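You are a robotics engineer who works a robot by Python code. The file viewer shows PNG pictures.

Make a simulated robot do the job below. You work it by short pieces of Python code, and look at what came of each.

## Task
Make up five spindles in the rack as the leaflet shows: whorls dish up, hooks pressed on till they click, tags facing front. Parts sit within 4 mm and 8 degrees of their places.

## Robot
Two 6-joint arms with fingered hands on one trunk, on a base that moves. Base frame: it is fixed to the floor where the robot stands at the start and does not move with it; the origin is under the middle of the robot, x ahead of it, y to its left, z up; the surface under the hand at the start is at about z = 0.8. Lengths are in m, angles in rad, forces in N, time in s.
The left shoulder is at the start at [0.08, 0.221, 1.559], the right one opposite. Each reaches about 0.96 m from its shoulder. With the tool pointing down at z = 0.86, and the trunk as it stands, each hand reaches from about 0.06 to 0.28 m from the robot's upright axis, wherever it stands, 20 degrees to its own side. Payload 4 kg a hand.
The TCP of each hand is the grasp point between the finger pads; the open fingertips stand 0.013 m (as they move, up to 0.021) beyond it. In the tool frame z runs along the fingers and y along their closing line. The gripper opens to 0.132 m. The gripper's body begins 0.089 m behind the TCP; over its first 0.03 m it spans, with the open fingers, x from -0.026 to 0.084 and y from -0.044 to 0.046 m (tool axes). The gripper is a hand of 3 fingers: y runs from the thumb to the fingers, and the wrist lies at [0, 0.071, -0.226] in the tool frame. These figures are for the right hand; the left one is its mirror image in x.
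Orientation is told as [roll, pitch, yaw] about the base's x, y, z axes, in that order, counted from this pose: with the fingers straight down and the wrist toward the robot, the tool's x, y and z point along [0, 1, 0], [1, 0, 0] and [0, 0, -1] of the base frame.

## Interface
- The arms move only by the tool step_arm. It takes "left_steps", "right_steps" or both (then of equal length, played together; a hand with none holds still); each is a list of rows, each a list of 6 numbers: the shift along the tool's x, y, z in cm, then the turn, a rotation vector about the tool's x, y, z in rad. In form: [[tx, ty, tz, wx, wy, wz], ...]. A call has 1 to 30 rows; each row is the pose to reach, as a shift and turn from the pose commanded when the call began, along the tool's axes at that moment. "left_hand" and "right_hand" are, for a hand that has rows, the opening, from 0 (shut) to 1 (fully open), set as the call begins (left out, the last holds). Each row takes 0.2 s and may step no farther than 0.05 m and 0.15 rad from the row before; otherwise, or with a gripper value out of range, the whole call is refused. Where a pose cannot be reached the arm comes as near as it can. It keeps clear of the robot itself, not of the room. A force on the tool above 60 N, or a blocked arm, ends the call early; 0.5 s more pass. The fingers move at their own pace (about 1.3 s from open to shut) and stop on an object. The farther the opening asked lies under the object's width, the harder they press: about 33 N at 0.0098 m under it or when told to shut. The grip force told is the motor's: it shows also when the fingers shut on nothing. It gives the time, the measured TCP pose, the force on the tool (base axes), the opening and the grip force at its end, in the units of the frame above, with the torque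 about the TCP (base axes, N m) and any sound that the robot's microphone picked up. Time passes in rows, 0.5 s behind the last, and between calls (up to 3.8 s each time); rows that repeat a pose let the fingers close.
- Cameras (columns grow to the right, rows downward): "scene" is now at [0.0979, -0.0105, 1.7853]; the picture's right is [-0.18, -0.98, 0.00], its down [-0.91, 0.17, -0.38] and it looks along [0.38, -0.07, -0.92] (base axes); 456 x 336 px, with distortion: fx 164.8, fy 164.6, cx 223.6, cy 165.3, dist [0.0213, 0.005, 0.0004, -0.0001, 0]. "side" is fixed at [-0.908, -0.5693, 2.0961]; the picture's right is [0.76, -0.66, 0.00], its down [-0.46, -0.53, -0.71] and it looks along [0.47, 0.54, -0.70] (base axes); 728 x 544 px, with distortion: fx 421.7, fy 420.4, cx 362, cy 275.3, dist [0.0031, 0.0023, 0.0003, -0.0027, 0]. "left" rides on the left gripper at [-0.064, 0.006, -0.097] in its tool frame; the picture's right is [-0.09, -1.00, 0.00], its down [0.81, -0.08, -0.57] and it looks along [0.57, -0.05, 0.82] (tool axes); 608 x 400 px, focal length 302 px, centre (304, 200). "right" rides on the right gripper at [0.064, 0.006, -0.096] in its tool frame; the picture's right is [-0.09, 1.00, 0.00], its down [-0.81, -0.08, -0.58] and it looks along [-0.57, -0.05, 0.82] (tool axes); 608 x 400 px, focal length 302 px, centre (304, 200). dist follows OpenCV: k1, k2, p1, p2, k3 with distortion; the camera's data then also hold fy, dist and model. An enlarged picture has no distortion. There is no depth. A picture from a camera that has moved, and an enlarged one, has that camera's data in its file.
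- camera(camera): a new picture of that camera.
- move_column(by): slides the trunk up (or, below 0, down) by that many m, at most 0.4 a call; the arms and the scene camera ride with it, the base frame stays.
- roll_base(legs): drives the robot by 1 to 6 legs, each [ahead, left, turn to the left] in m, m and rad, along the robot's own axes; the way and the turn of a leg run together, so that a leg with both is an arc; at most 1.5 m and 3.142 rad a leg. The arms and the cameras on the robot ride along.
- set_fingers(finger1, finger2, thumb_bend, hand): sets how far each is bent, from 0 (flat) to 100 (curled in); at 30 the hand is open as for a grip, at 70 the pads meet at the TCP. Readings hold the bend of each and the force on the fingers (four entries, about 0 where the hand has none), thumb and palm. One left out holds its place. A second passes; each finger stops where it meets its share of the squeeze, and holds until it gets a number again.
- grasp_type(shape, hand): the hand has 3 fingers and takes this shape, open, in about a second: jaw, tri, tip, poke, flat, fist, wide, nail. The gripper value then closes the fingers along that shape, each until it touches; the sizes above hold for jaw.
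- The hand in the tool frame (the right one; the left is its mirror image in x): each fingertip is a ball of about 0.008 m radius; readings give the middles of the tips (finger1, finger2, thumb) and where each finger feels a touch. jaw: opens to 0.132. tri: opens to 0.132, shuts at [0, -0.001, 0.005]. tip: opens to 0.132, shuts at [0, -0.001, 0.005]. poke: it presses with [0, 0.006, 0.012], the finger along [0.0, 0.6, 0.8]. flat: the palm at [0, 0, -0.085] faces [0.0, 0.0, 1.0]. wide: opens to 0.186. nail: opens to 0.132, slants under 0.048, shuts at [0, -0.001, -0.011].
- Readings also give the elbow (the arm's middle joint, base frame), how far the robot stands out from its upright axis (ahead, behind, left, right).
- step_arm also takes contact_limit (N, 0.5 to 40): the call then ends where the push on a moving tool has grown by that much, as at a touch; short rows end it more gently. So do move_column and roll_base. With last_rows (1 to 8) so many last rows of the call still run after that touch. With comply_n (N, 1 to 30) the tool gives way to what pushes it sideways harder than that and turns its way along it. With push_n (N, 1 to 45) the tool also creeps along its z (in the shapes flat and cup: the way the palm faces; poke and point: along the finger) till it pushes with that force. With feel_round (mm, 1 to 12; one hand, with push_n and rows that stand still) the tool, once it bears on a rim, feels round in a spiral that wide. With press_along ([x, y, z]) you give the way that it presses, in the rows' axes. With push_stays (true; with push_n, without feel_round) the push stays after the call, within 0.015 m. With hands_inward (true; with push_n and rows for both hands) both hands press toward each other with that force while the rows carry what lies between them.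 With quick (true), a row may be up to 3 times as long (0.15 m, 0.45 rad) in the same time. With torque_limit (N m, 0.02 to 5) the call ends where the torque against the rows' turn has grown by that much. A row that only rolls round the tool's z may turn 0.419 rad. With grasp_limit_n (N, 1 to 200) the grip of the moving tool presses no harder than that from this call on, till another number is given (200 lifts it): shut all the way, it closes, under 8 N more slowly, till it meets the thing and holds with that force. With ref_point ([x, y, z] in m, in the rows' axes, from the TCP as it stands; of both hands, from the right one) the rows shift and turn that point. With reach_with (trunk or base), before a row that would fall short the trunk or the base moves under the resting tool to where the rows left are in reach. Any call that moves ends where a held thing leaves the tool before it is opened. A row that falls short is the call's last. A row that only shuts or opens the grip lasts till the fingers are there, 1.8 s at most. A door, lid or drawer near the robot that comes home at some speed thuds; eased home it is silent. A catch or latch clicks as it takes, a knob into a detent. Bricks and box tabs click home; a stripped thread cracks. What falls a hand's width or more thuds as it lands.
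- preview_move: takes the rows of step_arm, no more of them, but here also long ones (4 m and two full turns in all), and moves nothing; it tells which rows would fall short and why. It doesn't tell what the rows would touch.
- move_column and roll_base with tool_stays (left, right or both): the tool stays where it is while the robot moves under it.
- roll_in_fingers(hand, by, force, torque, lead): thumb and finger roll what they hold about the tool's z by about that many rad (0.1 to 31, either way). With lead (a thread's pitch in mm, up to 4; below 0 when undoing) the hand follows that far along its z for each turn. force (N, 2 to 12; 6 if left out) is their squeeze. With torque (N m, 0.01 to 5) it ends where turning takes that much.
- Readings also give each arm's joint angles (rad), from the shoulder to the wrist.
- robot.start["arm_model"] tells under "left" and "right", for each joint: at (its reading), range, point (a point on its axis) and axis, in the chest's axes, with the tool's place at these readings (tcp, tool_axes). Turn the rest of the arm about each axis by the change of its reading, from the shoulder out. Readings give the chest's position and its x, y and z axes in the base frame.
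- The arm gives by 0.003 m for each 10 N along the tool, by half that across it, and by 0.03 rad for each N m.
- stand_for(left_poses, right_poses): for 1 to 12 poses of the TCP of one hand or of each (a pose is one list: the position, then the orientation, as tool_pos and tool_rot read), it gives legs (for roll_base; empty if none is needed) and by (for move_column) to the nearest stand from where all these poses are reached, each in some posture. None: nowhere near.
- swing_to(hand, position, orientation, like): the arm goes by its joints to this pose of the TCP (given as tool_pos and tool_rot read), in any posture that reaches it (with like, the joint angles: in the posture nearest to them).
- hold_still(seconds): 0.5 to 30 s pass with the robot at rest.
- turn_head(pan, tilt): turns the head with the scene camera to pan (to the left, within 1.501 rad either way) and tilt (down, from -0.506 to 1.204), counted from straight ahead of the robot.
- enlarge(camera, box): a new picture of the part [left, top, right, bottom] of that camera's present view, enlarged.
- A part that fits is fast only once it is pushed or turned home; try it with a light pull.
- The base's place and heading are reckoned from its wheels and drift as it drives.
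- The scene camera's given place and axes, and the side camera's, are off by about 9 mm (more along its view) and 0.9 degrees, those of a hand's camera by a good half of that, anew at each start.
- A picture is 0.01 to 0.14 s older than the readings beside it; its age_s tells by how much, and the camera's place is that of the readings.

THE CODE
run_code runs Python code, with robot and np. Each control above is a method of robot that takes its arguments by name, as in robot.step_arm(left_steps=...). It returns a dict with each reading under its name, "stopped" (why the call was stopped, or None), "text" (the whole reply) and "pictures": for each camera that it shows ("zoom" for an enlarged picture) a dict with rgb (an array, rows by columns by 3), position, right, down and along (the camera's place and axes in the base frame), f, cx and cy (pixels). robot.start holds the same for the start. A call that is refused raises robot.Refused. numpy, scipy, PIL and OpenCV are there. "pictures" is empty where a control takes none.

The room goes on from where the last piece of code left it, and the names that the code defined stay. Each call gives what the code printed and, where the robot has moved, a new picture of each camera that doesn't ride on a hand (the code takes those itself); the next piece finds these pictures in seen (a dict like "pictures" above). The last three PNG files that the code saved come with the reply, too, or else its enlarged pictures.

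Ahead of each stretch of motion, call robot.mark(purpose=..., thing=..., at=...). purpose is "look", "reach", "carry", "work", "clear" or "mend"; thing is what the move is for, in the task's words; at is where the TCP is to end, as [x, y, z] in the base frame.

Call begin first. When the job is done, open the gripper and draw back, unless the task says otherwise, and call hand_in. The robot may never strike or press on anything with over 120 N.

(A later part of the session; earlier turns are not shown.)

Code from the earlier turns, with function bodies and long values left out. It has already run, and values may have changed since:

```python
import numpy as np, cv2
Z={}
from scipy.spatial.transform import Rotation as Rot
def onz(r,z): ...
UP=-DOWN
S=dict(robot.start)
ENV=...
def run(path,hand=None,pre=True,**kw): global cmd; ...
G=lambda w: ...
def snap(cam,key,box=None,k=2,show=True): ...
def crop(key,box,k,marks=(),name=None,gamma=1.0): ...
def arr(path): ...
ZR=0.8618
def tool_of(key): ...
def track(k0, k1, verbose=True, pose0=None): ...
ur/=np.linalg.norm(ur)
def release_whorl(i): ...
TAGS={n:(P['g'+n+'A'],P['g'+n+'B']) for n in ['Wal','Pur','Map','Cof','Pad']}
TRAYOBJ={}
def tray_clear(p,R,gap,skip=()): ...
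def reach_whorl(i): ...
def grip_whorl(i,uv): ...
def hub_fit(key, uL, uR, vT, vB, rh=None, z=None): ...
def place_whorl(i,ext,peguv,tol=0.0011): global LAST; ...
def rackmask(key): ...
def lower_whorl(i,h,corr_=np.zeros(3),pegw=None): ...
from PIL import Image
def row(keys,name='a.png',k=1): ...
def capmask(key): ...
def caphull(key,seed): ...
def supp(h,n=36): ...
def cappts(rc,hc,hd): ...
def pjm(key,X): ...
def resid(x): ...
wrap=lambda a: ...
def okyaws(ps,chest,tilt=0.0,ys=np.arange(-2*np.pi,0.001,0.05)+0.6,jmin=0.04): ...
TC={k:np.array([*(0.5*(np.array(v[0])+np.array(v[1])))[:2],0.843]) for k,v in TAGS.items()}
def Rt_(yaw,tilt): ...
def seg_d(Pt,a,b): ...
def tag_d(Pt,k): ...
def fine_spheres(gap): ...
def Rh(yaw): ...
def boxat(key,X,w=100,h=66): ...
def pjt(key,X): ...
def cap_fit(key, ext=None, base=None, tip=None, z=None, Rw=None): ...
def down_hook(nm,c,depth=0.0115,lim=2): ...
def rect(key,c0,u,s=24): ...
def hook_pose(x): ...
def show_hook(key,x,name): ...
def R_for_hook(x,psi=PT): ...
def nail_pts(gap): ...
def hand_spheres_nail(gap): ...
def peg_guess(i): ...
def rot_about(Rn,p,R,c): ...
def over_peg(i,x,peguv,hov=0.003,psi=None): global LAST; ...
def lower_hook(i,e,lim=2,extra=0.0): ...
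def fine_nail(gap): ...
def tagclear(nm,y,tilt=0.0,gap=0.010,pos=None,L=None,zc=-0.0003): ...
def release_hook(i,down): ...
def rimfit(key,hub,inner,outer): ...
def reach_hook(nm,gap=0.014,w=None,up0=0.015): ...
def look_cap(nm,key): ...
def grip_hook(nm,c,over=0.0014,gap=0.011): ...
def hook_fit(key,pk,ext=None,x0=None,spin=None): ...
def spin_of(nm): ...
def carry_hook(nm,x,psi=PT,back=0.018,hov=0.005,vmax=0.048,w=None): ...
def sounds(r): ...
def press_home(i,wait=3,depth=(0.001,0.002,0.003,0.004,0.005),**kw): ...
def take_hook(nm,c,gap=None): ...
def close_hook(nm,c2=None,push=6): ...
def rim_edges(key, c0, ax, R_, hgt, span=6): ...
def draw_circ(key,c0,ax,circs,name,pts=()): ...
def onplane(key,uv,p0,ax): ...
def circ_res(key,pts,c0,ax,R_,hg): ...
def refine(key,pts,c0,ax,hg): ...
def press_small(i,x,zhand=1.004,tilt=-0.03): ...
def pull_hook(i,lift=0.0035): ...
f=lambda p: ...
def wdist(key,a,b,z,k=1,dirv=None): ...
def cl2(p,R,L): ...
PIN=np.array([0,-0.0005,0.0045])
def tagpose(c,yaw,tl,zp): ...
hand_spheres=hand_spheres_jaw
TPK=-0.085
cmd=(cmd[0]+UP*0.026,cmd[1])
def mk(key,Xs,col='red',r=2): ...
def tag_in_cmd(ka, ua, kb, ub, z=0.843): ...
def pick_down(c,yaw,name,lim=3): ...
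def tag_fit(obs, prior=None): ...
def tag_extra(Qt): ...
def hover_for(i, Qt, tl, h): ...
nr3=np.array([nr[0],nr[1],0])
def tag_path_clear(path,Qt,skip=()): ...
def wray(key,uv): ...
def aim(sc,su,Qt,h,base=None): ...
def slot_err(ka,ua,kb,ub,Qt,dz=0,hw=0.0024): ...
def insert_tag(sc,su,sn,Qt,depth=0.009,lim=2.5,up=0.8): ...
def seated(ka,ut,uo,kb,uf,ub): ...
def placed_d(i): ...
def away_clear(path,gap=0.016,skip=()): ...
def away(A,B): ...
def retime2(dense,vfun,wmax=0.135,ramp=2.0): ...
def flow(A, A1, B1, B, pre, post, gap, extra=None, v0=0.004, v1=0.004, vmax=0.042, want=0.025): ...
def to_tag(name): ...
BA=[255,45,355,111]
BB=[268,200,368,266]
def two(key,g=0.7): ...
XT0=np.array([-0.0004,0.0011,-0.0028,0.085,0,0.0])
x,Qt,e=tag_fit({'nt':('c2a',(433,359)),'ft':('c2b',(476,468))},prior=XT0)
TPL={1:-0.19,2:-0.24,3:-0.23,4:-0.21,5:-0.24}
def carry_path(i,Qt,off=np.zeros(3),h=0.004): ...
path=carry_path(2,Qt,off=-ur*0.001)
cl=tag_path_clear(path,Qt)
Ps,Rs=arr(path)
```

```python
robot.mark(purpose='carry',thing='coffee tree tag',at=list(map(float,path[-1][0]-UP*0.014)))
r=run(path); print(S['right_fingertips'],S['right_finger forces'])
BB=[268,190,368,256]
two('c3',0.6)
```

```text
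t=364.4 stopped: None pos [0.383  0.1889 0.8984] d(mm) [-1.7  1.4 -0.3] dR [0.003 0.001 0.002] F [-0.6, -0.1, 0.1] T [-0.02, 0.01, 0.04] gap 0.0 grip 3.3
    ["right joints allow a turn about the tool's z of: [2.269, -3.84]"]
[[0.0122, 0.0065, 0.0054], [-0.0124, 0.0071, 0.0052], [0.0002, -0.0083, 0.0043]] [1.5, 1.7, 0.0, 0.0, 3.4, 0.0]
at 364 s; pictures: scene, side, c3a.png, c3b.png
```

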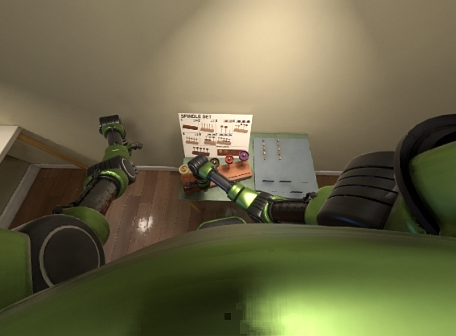

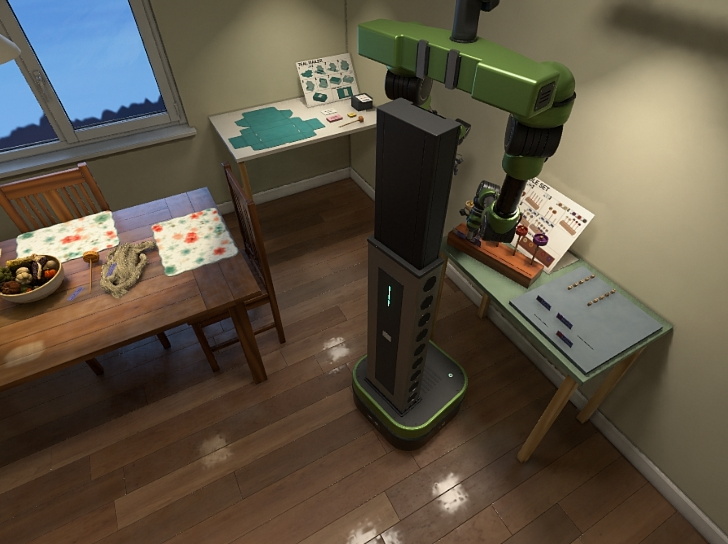

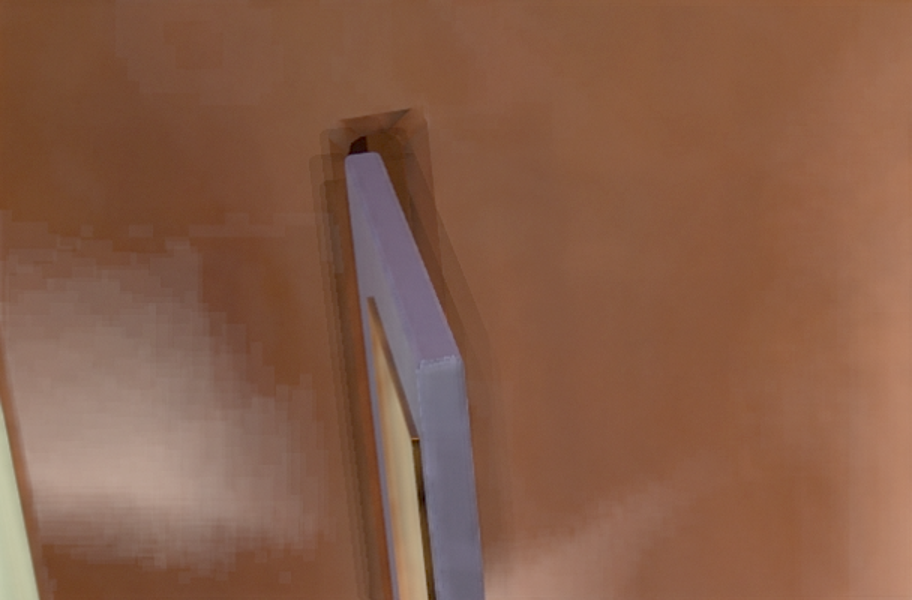

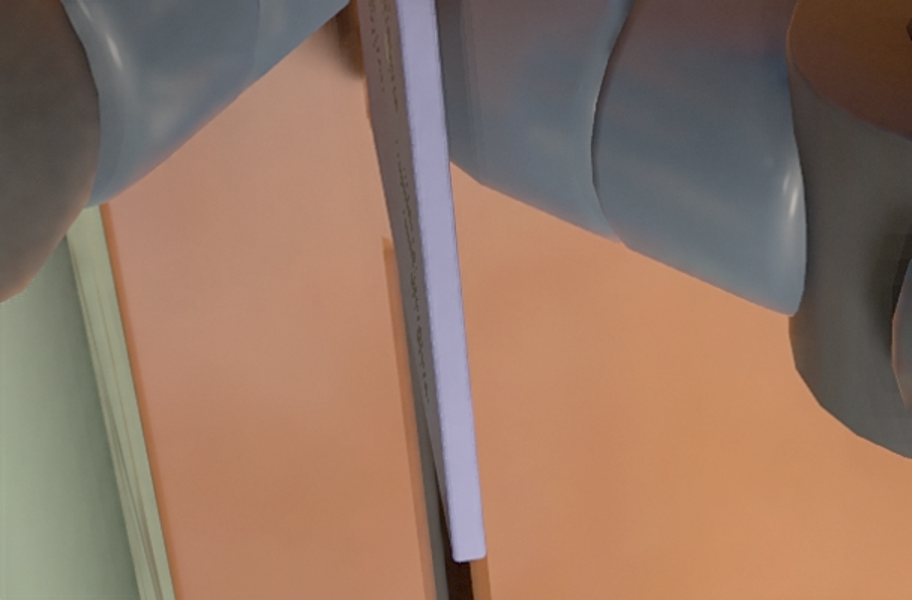

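```python
def enh(key,box,k,name):
    a=np.asarray(Z[key]['rgb']).astype(float)[box[1]:box[3],box[0]:box[2]]; g=a[...,0]; lo,hi=np.percentile(g,[3,97]); a=np.clip((a-lo*0.8)/(hi*1.05-lo*0.8),0,1)
    g=np.clip((g-lo)/(hi-lo),0,1); Image.fromarray((g*255).astype(np.uint8)).resize((int(g.shape[1]*k),int(g.shape[0]*k)),Image.BICUBIC).save(name)
enh('c3a',(180,50,340,160),6,'e1.png'); enh('c3b',(200,40,310,180),6,'e2.png')
```

```text
at 364 s; pictures: e1.png, e2.png
```

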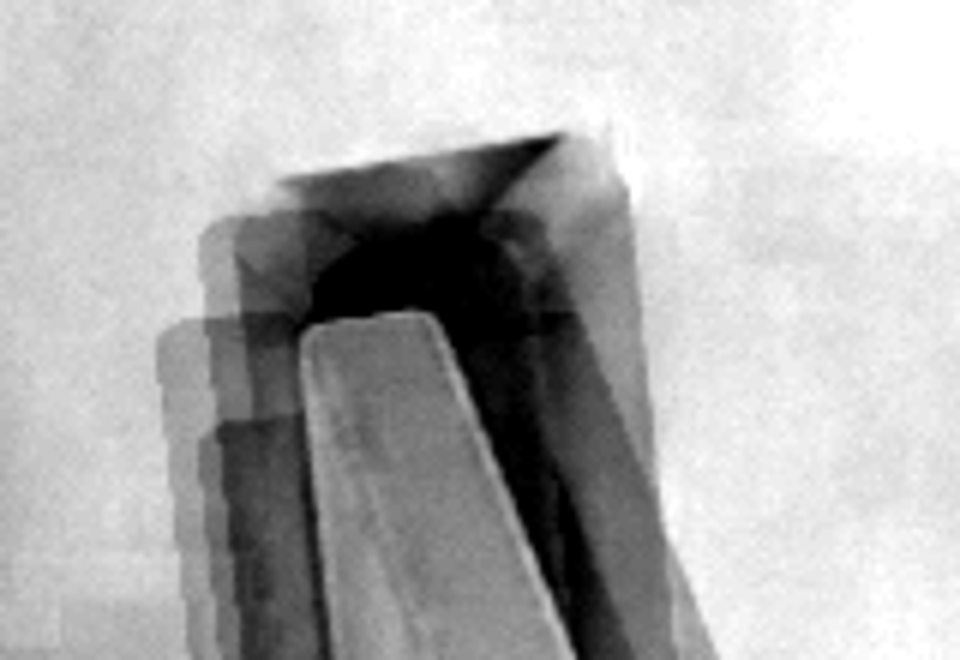

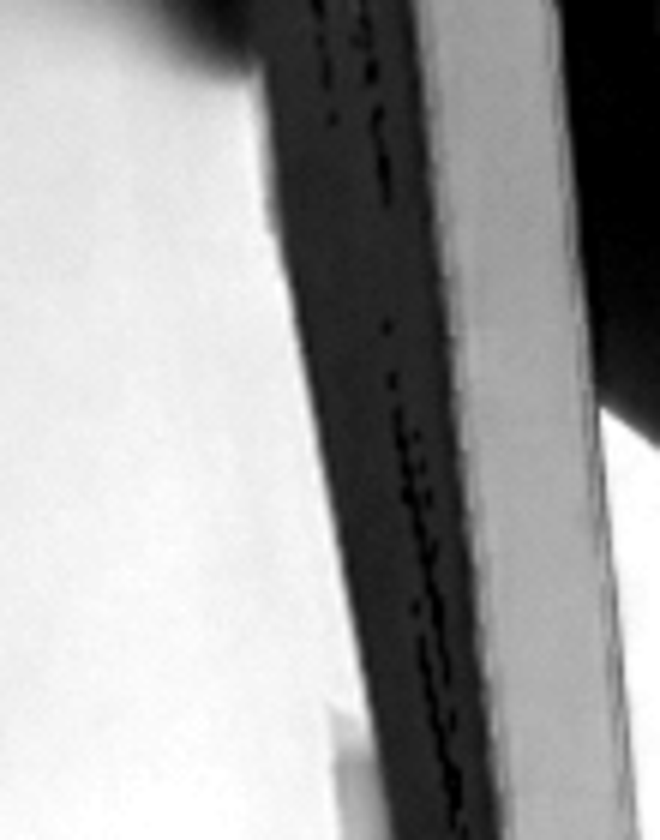

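```python
x,Qt,e=tag_fit({'nt':('c3a',(438,359)),'nb':('c3a',(363,154)),'ft':('c3b',(469,559))},prior=x); print(np.round(x,4),{k:np.round(v*1000,1) for k,v in Qt.items()},e)
for dz in (0,-0.0005,-0.001):
    sc,su,sn=slot_err('c3a',(328,122),'c3b',(367,118.8),Qt,dz,hw=0.0023); print(sc,np.linalg.norm(onz(wray('c3a',(328,122)),ZR+dz)-onz(wray('c3b',(382.5,236)),ZR+dz)))
```

```text
[ 0.0003  0.0005 -0.0031  0.0947 -0.006   0.004 ] {'nt': array([35.3,  0.6, -2.9]), 'nb': array([35.1, -2.9, 33.4]), 'ft': array([-34.7,   0.3,  -3.4]), 'fb': array([-34.9,  -3.1,  33. ])} 0.1420936847144106
len 73.1 yaw 0.068 near: gap to outer end 0.8, across -1.7, h 4.0 | far: gap 2.3 across -2.0 h 3.9
[0.3915 0.1875 0.8618] 0.08211748335395702
len 73.4 yaw 0.068 near: gap to outer end 0.7, across -1.7, h 4.0 | far: gap 2.7 across -2.1 h 3.9
[0.3916 0.1873 0.8613] 0.08242673252681608
len 73.7 yaw 0.068 near: gap to outer end 0.7, across -1.8, h 4.0 | far: gap 3.0 across -2.2 h 3.9
[0.3917 0.1871 0.8608] 0.08273598169967522
at 364 s; pictures: none, as the robot has not moved
```

```python
sc,su,sn=slot_err('c3a',(328,122),'c3b',(367,118.8),Qt,0,hw=0.0023)
def to_mouth(sc,su,Qt,h=0.0013,gain=0.9):
    B=aim(sc,su,Qt,h); A=cmd; d=(B[0]-A[0])*np.array([gain,gain,1]); print(np.round(d*1000,1))
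    return run([(A[0]+d*np.array([f,f,g]),B[1]) for f,g in ((0.7,0.4),(1,1))])
r=to_mouth(sc,su,Qt); two('c4',0.6)
```

```text
len 73.1 yaw 0.068 near: gap to outer end 0.8, across -1.7, h 4.0 | far: gap 2.3 across -2.0 h 3.9
[ 1.7 -0.5 -2.7]
t=365.1 stopped: None pos [0.3859 0.1874 0.8972] d(mm) [-0.4  0.4  1.1] dR [ 0.005  0.001 -0.003] F [0.5, -0.2, 0.3] T [0.01, 0.04, 0.02] gap 0.0 grip 3.2
    ["right joints allow a turn about the tool's z of: [2.269, -3.84]"]
at 365 s; pictures: scene, side, c4a.png, c4b.png
```

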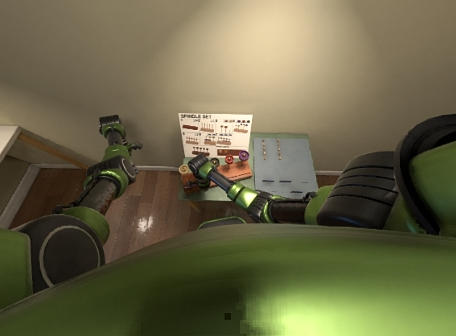

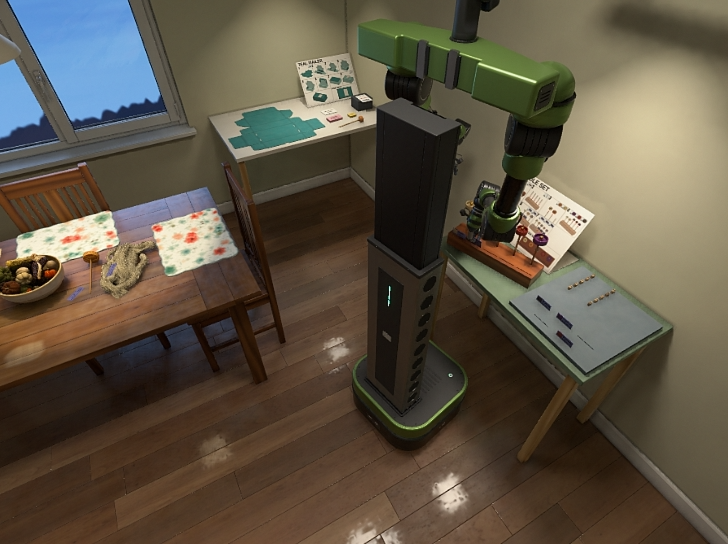

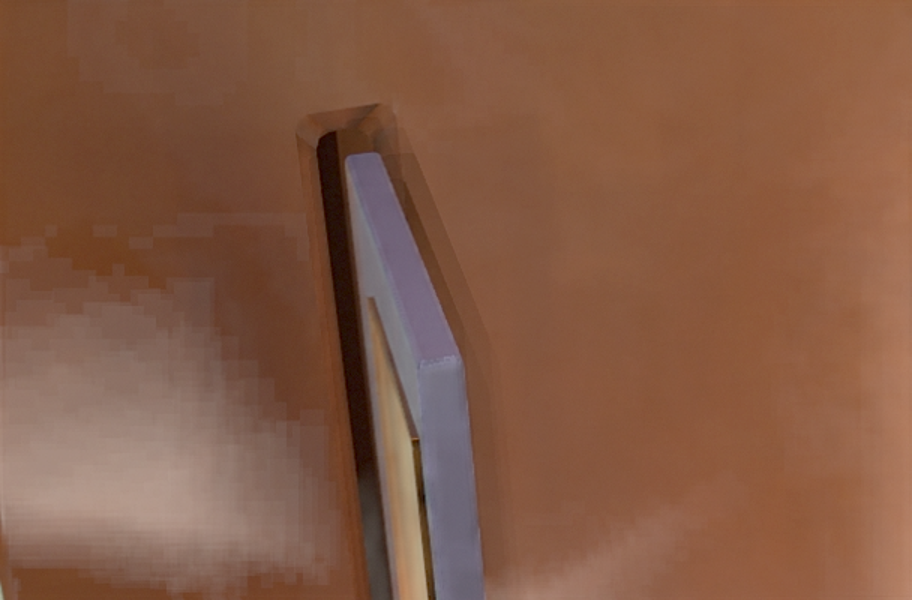

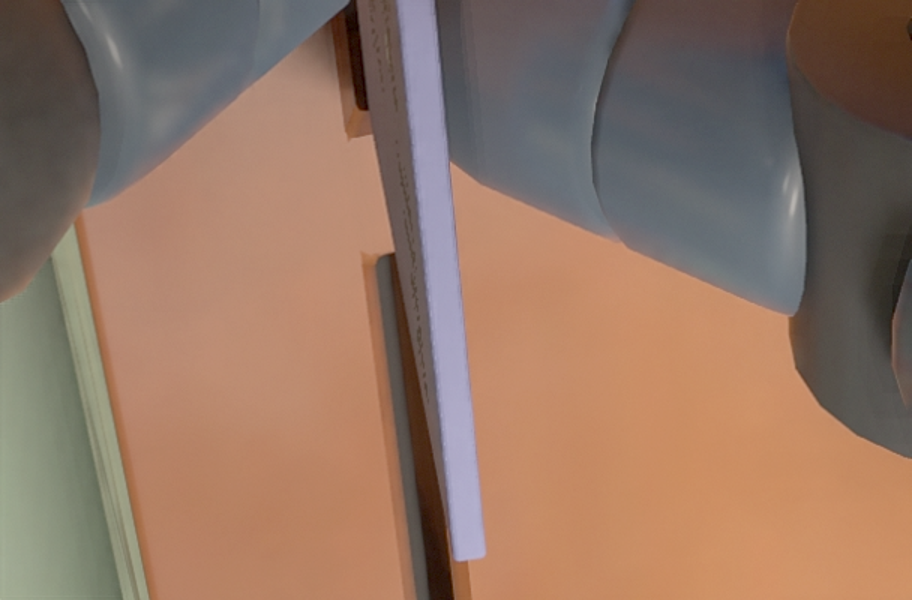

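```python
sc,su,sn=slot_err('c4a',(295,117),'c4b',(347,139),Qt,0,hw=0.0023)
d=aim(sc,su,Qt,0.0013)[0]-cmd[0]; print(np.round(d*1000,1)); assert np.linalg.norm(d[:2])<0.001
r=insert_tag(sc,su,sn,Qt,depth=0.010)
print(S['right_fingertips'],S['right_finger forces'])
two('c5',0.6)
```

```text
len 73.3 yaw 0.074 near: gap to outer end 1.7, across 0.3, h 1.3 | far: gap 1.6 across -0.2 h 1.3
[-0.1  0.   0. ]
lean 0.145 side 3.2 {'sh2': 13.4, 'wh2': 10.4, 'rack': 6.3}
t=366.8 stopped: None pos [0.3874 0.1875 0.8849] d(mm) [-2.1  0.3  0.1] dR [ 0.002 -0.001 -0.003] F [-0.5, -0.5, 0.1] T [0.02, 0.0, -0.03] gap 0.0 grip 3.2
    ["right joints allow a turn about the tool's z of: [2.269, -3.665]"]
[[0.0122, 0.0065, 0.0054], [-0.0124, 0.0071, 0.0052], [0.0002, -0.0083, 0.0043]] [1.7, 1.7, 0.0, 0.0, 3.8, 0.0]
at 367 s; pictures: scene, side, c5a.png, c5b.png
```

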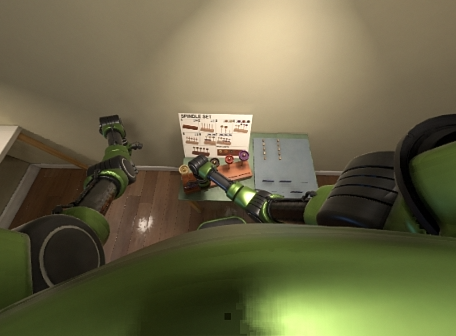

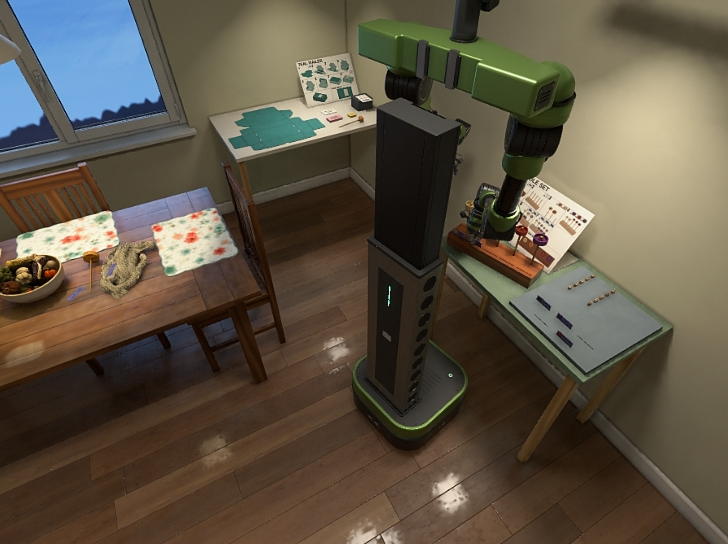

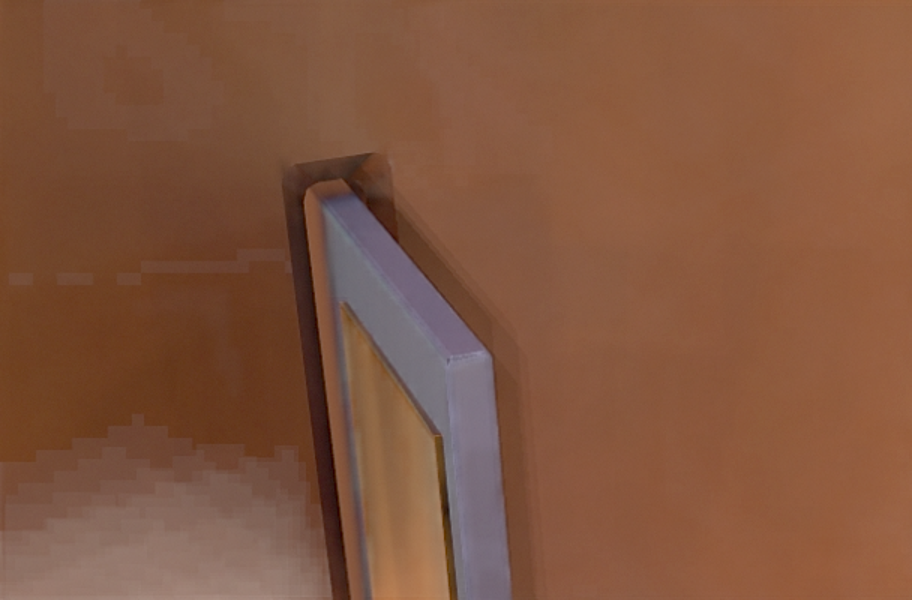

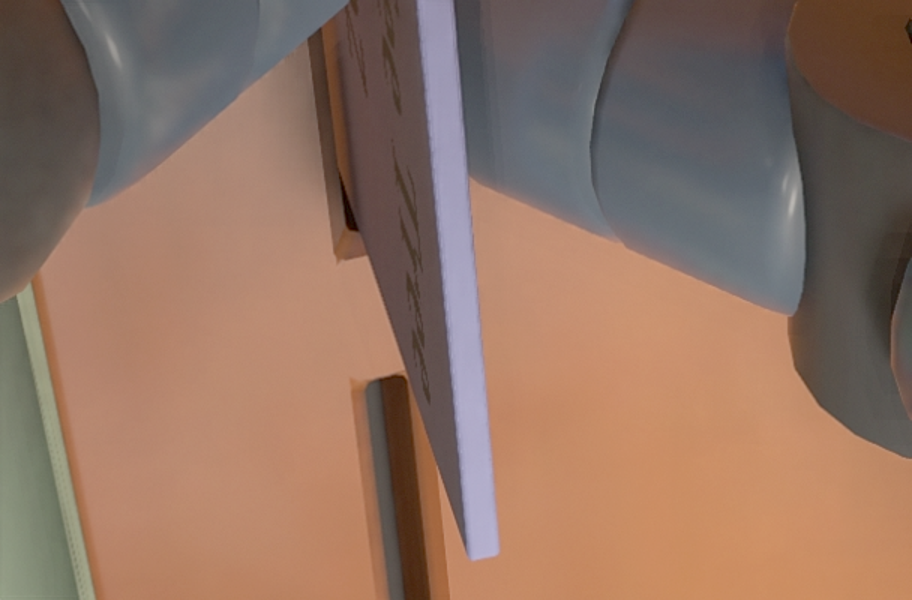

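```python
robot.mark(purpose='clear',thing='coffee tree tag',at=list(map(float,cmd[0]+UP*0.02)))
r=run([cmd],hand=G(0.014)); two('c6',0.6)
TRAYOBJ['put2']=placed_d(2)
path=to_tag('Wal'); cl=away_clear(path,0.014); print(cl); Ps,Rs=arr(path); print(np.round(Ps[::2],3))
```

```text
t=367.9 stopped: None pos [0.3878 0.1877 0.8849] d(mm) [-1.7  0.5  0.1] dR [-0.    -0.    -0.001] F [-0.3, -0.2, -0.2] T [0.02, 0.0, 0.02] gap 0.0115 grip 0.0
    ["right joints allow a turn about the tool's z of: [2.269, -3.665]"]
rows 20 elbow 0.046 jm 0.03 dq 0.17
{'tagWal': 4.9, 'put1': 29.1, 'put2': 3.5, 'sh2': 13.0, 'wh2': 5.8, 'rack': 5.8}
[[ 0.389  0.187  0.889]
 [ 0.386  0.187  0.905]
 [ 0.37   0.167  0.921]
 [ 0.355  0.113  0.908]
 [ 0.346  0.035  0.89 ]
 [ 0.343 -0.046  0.88 ]
 [ 0.345 -0.125  0.88 ]
 [ 0.348 -0.178  0.882]
 [ 0.348 -0.199  0.862]
 [ 0.348 -0.199  0.845]]
at 368 s; pictures: scene, side, c6a.png, c6b.png
```

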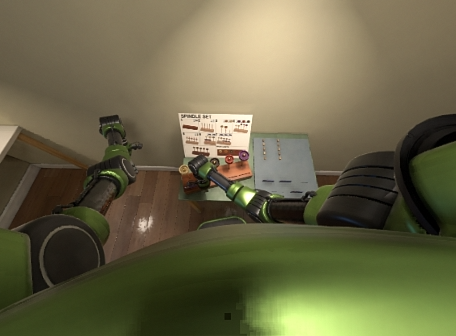

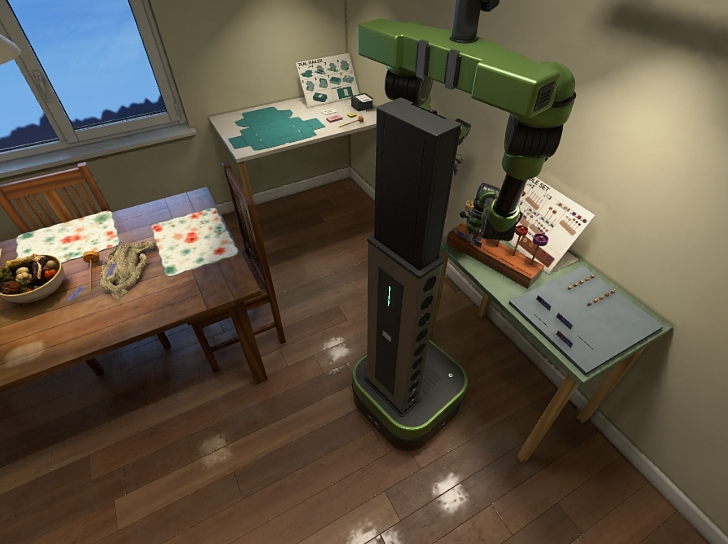

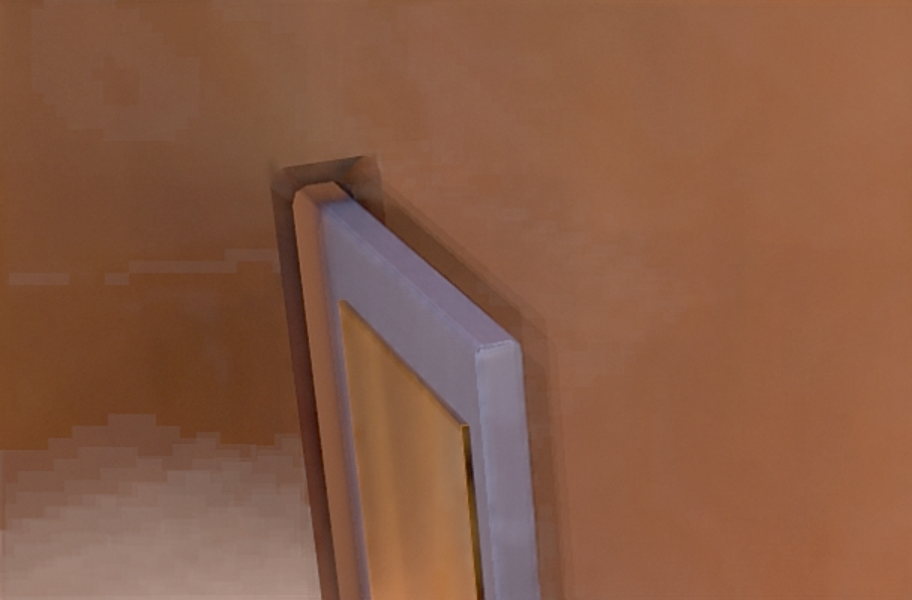

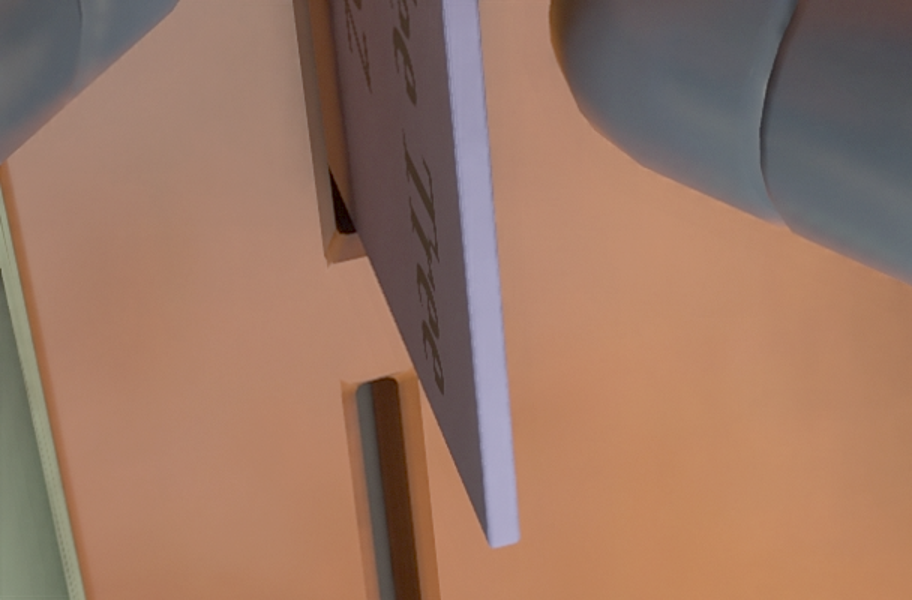

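```python
seated('c6a',(497,345),(270,171),'c6b',(505,544),(327,264))
robot.mark(purpose='reach',thing='walnut tag',at=list(map(float,path[-1][0])))
r=run(path,hand=G(0.014))
snap('right','w1',k=2,show=False)
crop('w1',(0,0,608,400),2,marks=mk('w1',list(TAGS['Wal'])),name='w1.png')
snap('side','w1s',box=[440,190,560,280],k=1.5)
```

```text
slot len 73.1 top above rack 25.8, top across 0.4 0.4, along -0.1
t=372.5 stopped: None pos [ 0.3476 -0.1995  0.8398] d(mm) [-0.9 -0.7  0.3] dR [-0.001  0.004  0.003] F [-0.4, -0.6, 0.0] T [0.03, -0.04, -0.02] gap 0.0122 grip 0.0
    ["right joints allow a turn about the tool's z of: [3.142, -2.618]"]
at 372 s; pictures: scene, side, w1.png, w1s.png
```

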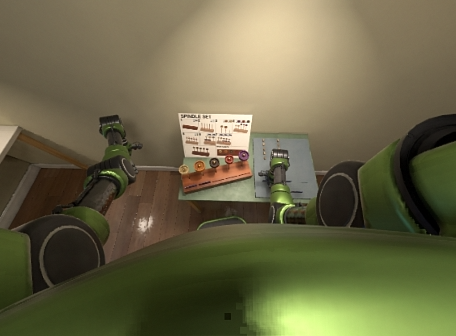

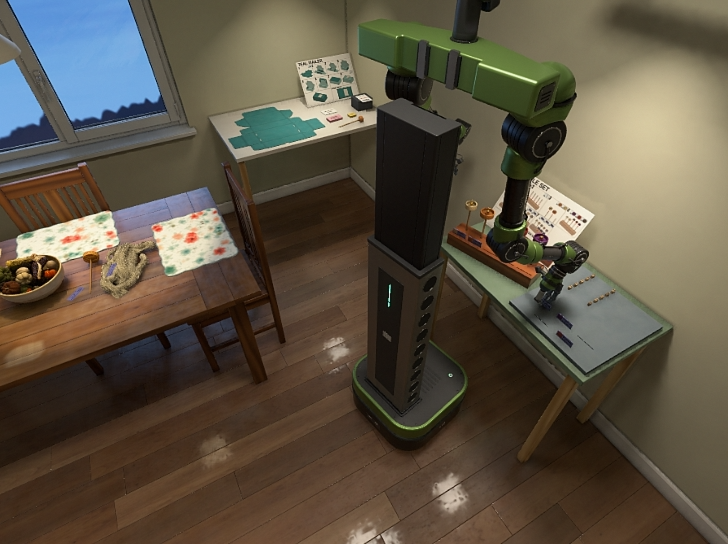

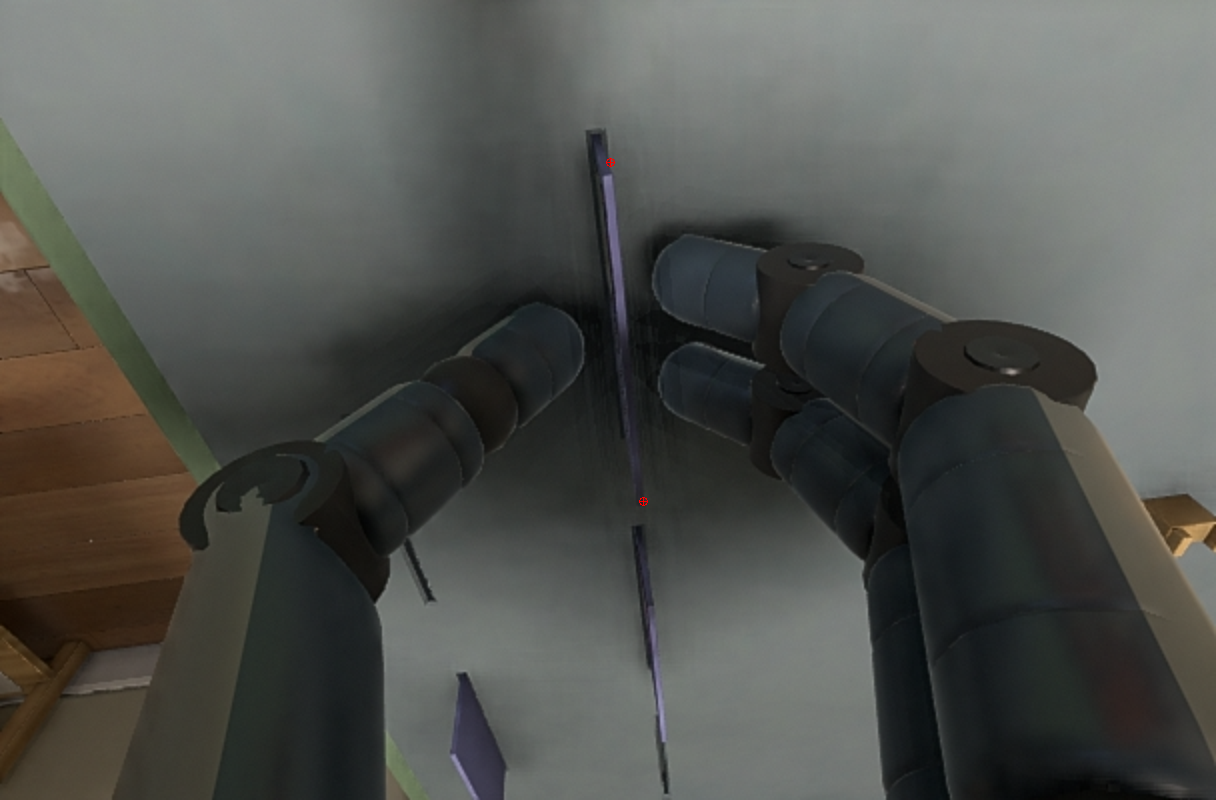

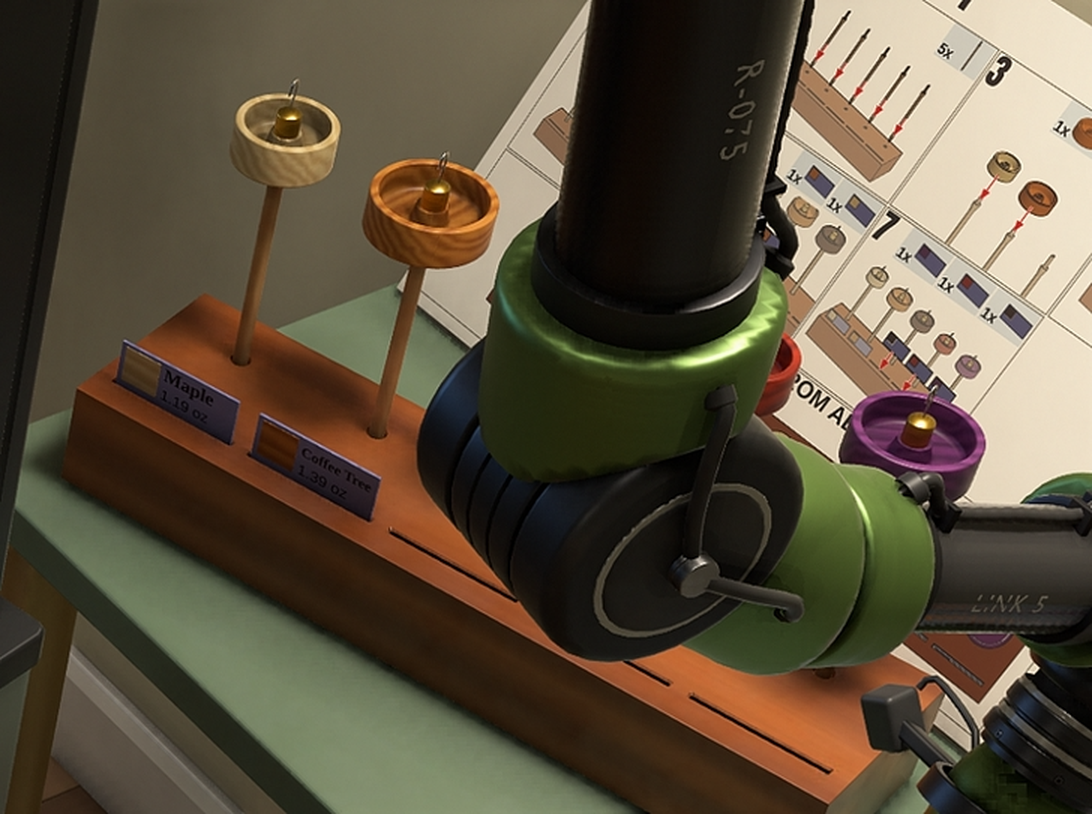

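```python
r=run([cmd],hand=0,grasp_limit_n=3)
print(S['right_fingertips'],S['right_finger forces'])
two('w2',0.6)
```

```text
t=373.9 stopped: None pos [ 0.348  -0.1984  0.8398] d(mm) [-0.5  0.4  0.3] dR [-0.003  0.005  0.003] F [-0.2, -0.9, -0.3] T [-0.02, -0.03, 0.01] gap 0.0 grip 3.3
    ["right joints allow a turn about the tool's z of: [3.142, -2.618]"]
[[0.0116, 0.0078, 0.0045], [-0.0122, 0.0083, 0.0058], [0.0001, -0.0084, 0.0038]] [1.2, 1.3, 0.1, 0.0, 2.4, 0.1]
at 374 s; pictures: scene, side, w2a.png, w2b.png
```

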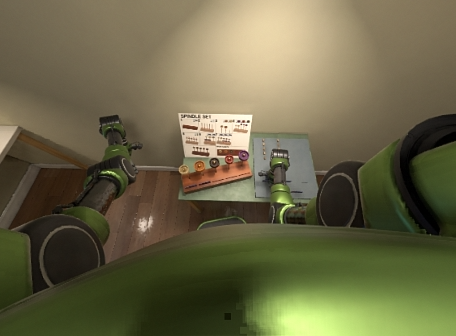

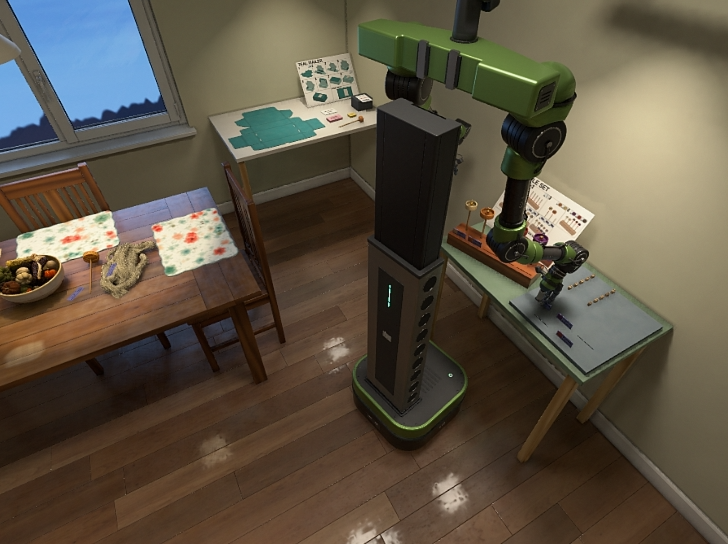

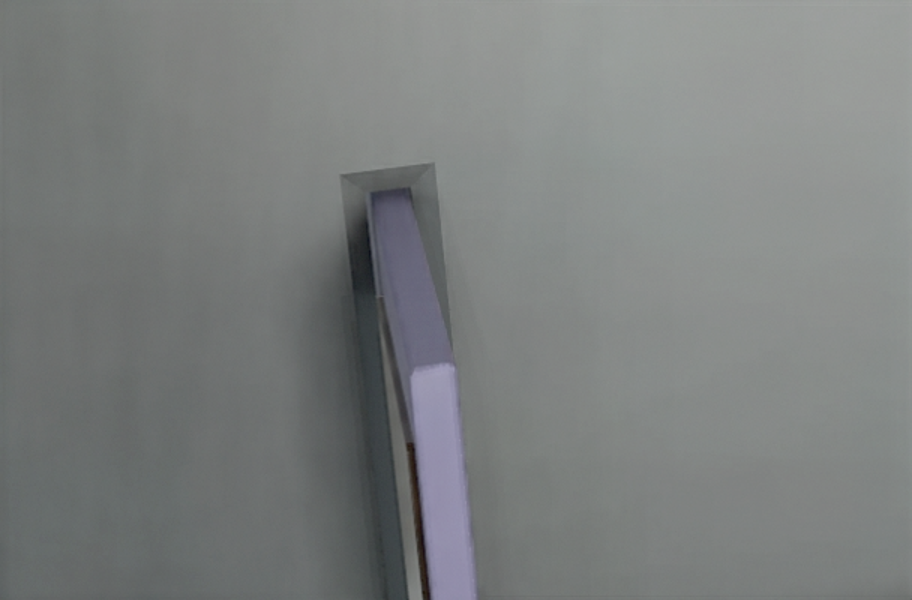

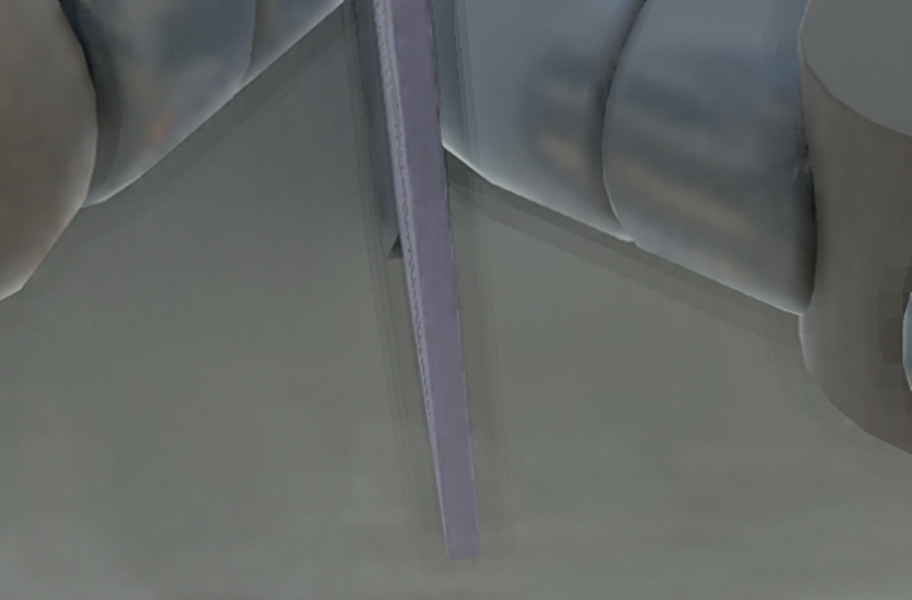

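```python
x,Qt,e=tag_fit({'nt':('w2a',(433,366)),'ft':('w2b',(464,557))},prior=XT0); print(np.round(x,4),{k:np.round(v*1000,1) for k,v in Qt.items()},e)
TRAYOBJ.pop('tagWal',None)
path=carry_path(3,Qt,off=-ur*0.0016+nr3*0.001); cl=tag_path_clear(path,Qt); print(cl); Ps,Rs=arr(path); print(np.round(Ps,3))
L=np.vstack([hand_spheres(0.002),tag_extra(Qt)]); rk=[round(float((ENV['rack'](p+L[:,:3]@R.T)-L[:,3]).min()*1000)) for p,R in path]; print(rk)
assert min(v for k,v in cl.items() if k.startswith('wh'))>5 and min(rk[:-4])>10 and cl['put2']>7
robot.mark(purpose='carry',thing='walnut tag',at=list(map(float,path[-1][0]-UP*0.014)))
r=run(path); print(S['right_fingertips'],S['right_finger forces'])
two('w3',0.6)
```

```text
[ 0.0001  0.0002 -0.0029  0.0854 -0.0021  0.0045] {'nt': array([35.1,  0.4, -2.8]), 'nb': array([35. , -2.7, 33.6]), 'ft': array([-34.9,   0.1,  -2.9]), 'fb': array([-35. ,  -3. ,  33.4])} 0.28605657397448553
rows 19 elbow 0.048 jm 0.05 dq 0.17
{'tagPur': 32.9, 'put2': 9.7, 'wh2': 33.0, 'sh3': 18.0, 'wh3': 6.7, 'rack': 1.8}
[[ 0.348 -0.199  0.843]
 [ 0.348 -0.199  0.848]
 [ 0.348 -0.199  0.856]
 [ 0.349 -0.199  0.867]
 [ 0.349 -0.193  0.881]
 [ 0.349 -0.173  0.881]
 [ 0.348 -0.148  0.876]
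 [ 0.347 -0.114  0.873]
 [ 0.346 -0.073  0.874]
 [ 0.346 -0.032  0.882]
 [ 0.349  0.008  0.892]
 [ 0.354  0.042  0.902]
 [ 0.36   0.066  0.909]
 [ 0.367  0.083  0.913]
 [ 0.375  0.095  0.914]
 [ 0.383  0.102  0.912]
 [ 0.389  0.105  0.907]
 [ 0.391  0.105  0.903]
 [ 0.392  0.105  0.899]]
[73, 73, 73, 73, 69, 54, 40, 25, 25, 27, 28, 21, 18, 16, 16, 15, 10, 5, 2]
t=378.1 stopped: None pos [0.3916 0.1072 0.8983] d(mm) [-0.4  1.9 -0.8] dR [ 0.002  0.001 -0.003] F [-0.4, 0.4, 0.4] T [-0.01, -0.01, 0.0] gap 0.0 grip 2.8
    ["right joints allow a turn about the tool's z of: [2.443, -3.491]"]
[[0.0116, 0.0078, 0.0045], [-0.0121, 0.008, 0.0051], [0.0001, -0.0084, 0.0038]] [1.1, 1.1, 0.0, 0.1, 2.3, 0.0]
at 378 s; pictures: scene, side, w3a.png, w3b.png
```

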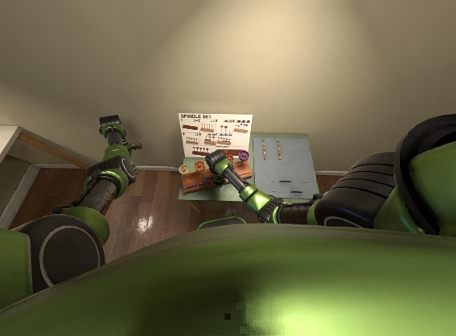

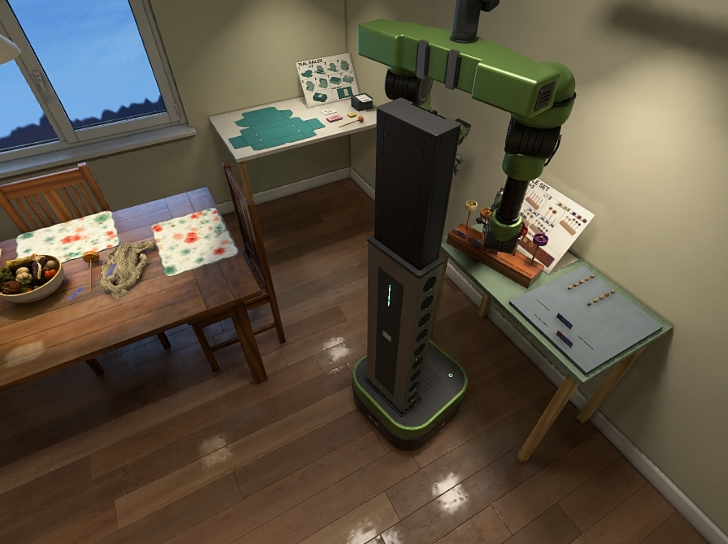

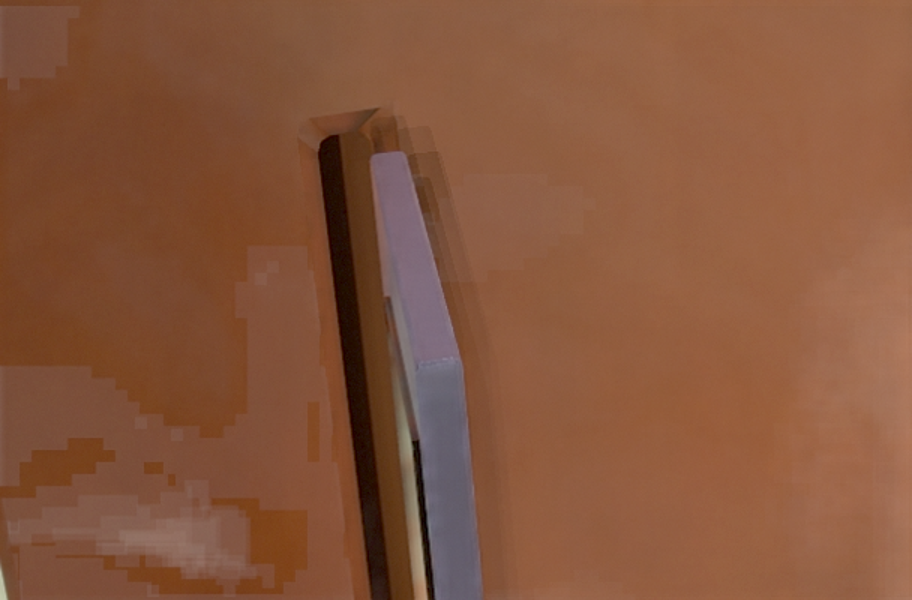

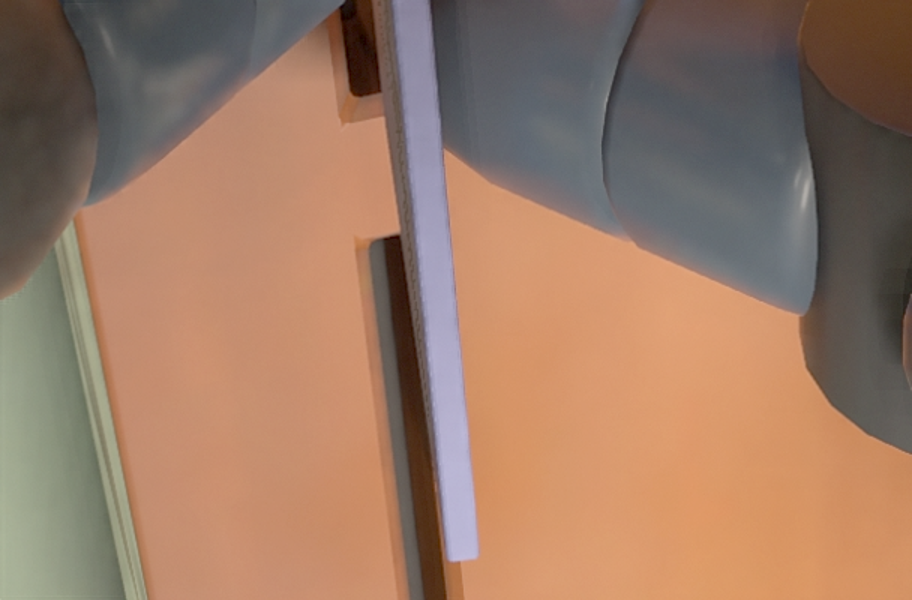

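```python
x,Qt,e=tag_fit({'nt':('w3a',(438,360)),'nb':('w3a',(388,153)),'ft':('w3b',(463,560))},prior=x); print(np.round(x,4),{k:np.round(v*1000,1) for k,v in Qt.items()},e)
sc,su,sn=slot_err('w3a',(298,121),'w3b',(341,125),Qt,0,hw=0.0023)
d=aim(sc,su,Qt,0.0013)[0]-cmd[0]; print(np.round(d*1000,1)); assert np.linalg.norm(d[:2])<0.003
r=to_mouth(sc,su,Qt,gain=0.8); two('w4',0.6)
```

```text
[ 0.0002  0.0003 -0.0031  0.0645 -0.0072  0.008 ] {'nt': array([35.2,  0.6, -2.8]), 'nb': array([35. , -1.8, 33.6]), 'ft': array([-34.8,   0. ,  -3.3]), 'fb': array([-35. ,  -2.3,  33.1])} 0.2557552989592154
len 73.8 yaw 0.071 near: gap to outer end 1.1, across 0.8, h 4.2 | far: gap 2.7 across 0.4 h 4.5
[-0.5 -1.  -3.1]
[-0.4 -0.8 -3.1]
t=379.0 stopped: None pos [0.3924 0.1042 0.8964] d(mm) [ 0.8 -0.3  0.3] dR [-0.001  0.004  0.   ] F [-0.4, -1.6, -0.4] T [-0.02, -0.03, -0.01] gap 0.0 grip 2.9
    ["right joints allow a turn about the tool's z of: [2.443, -3.491]"]
at 379 s; pictures: scene, side, w4a.png, w4b.png
```

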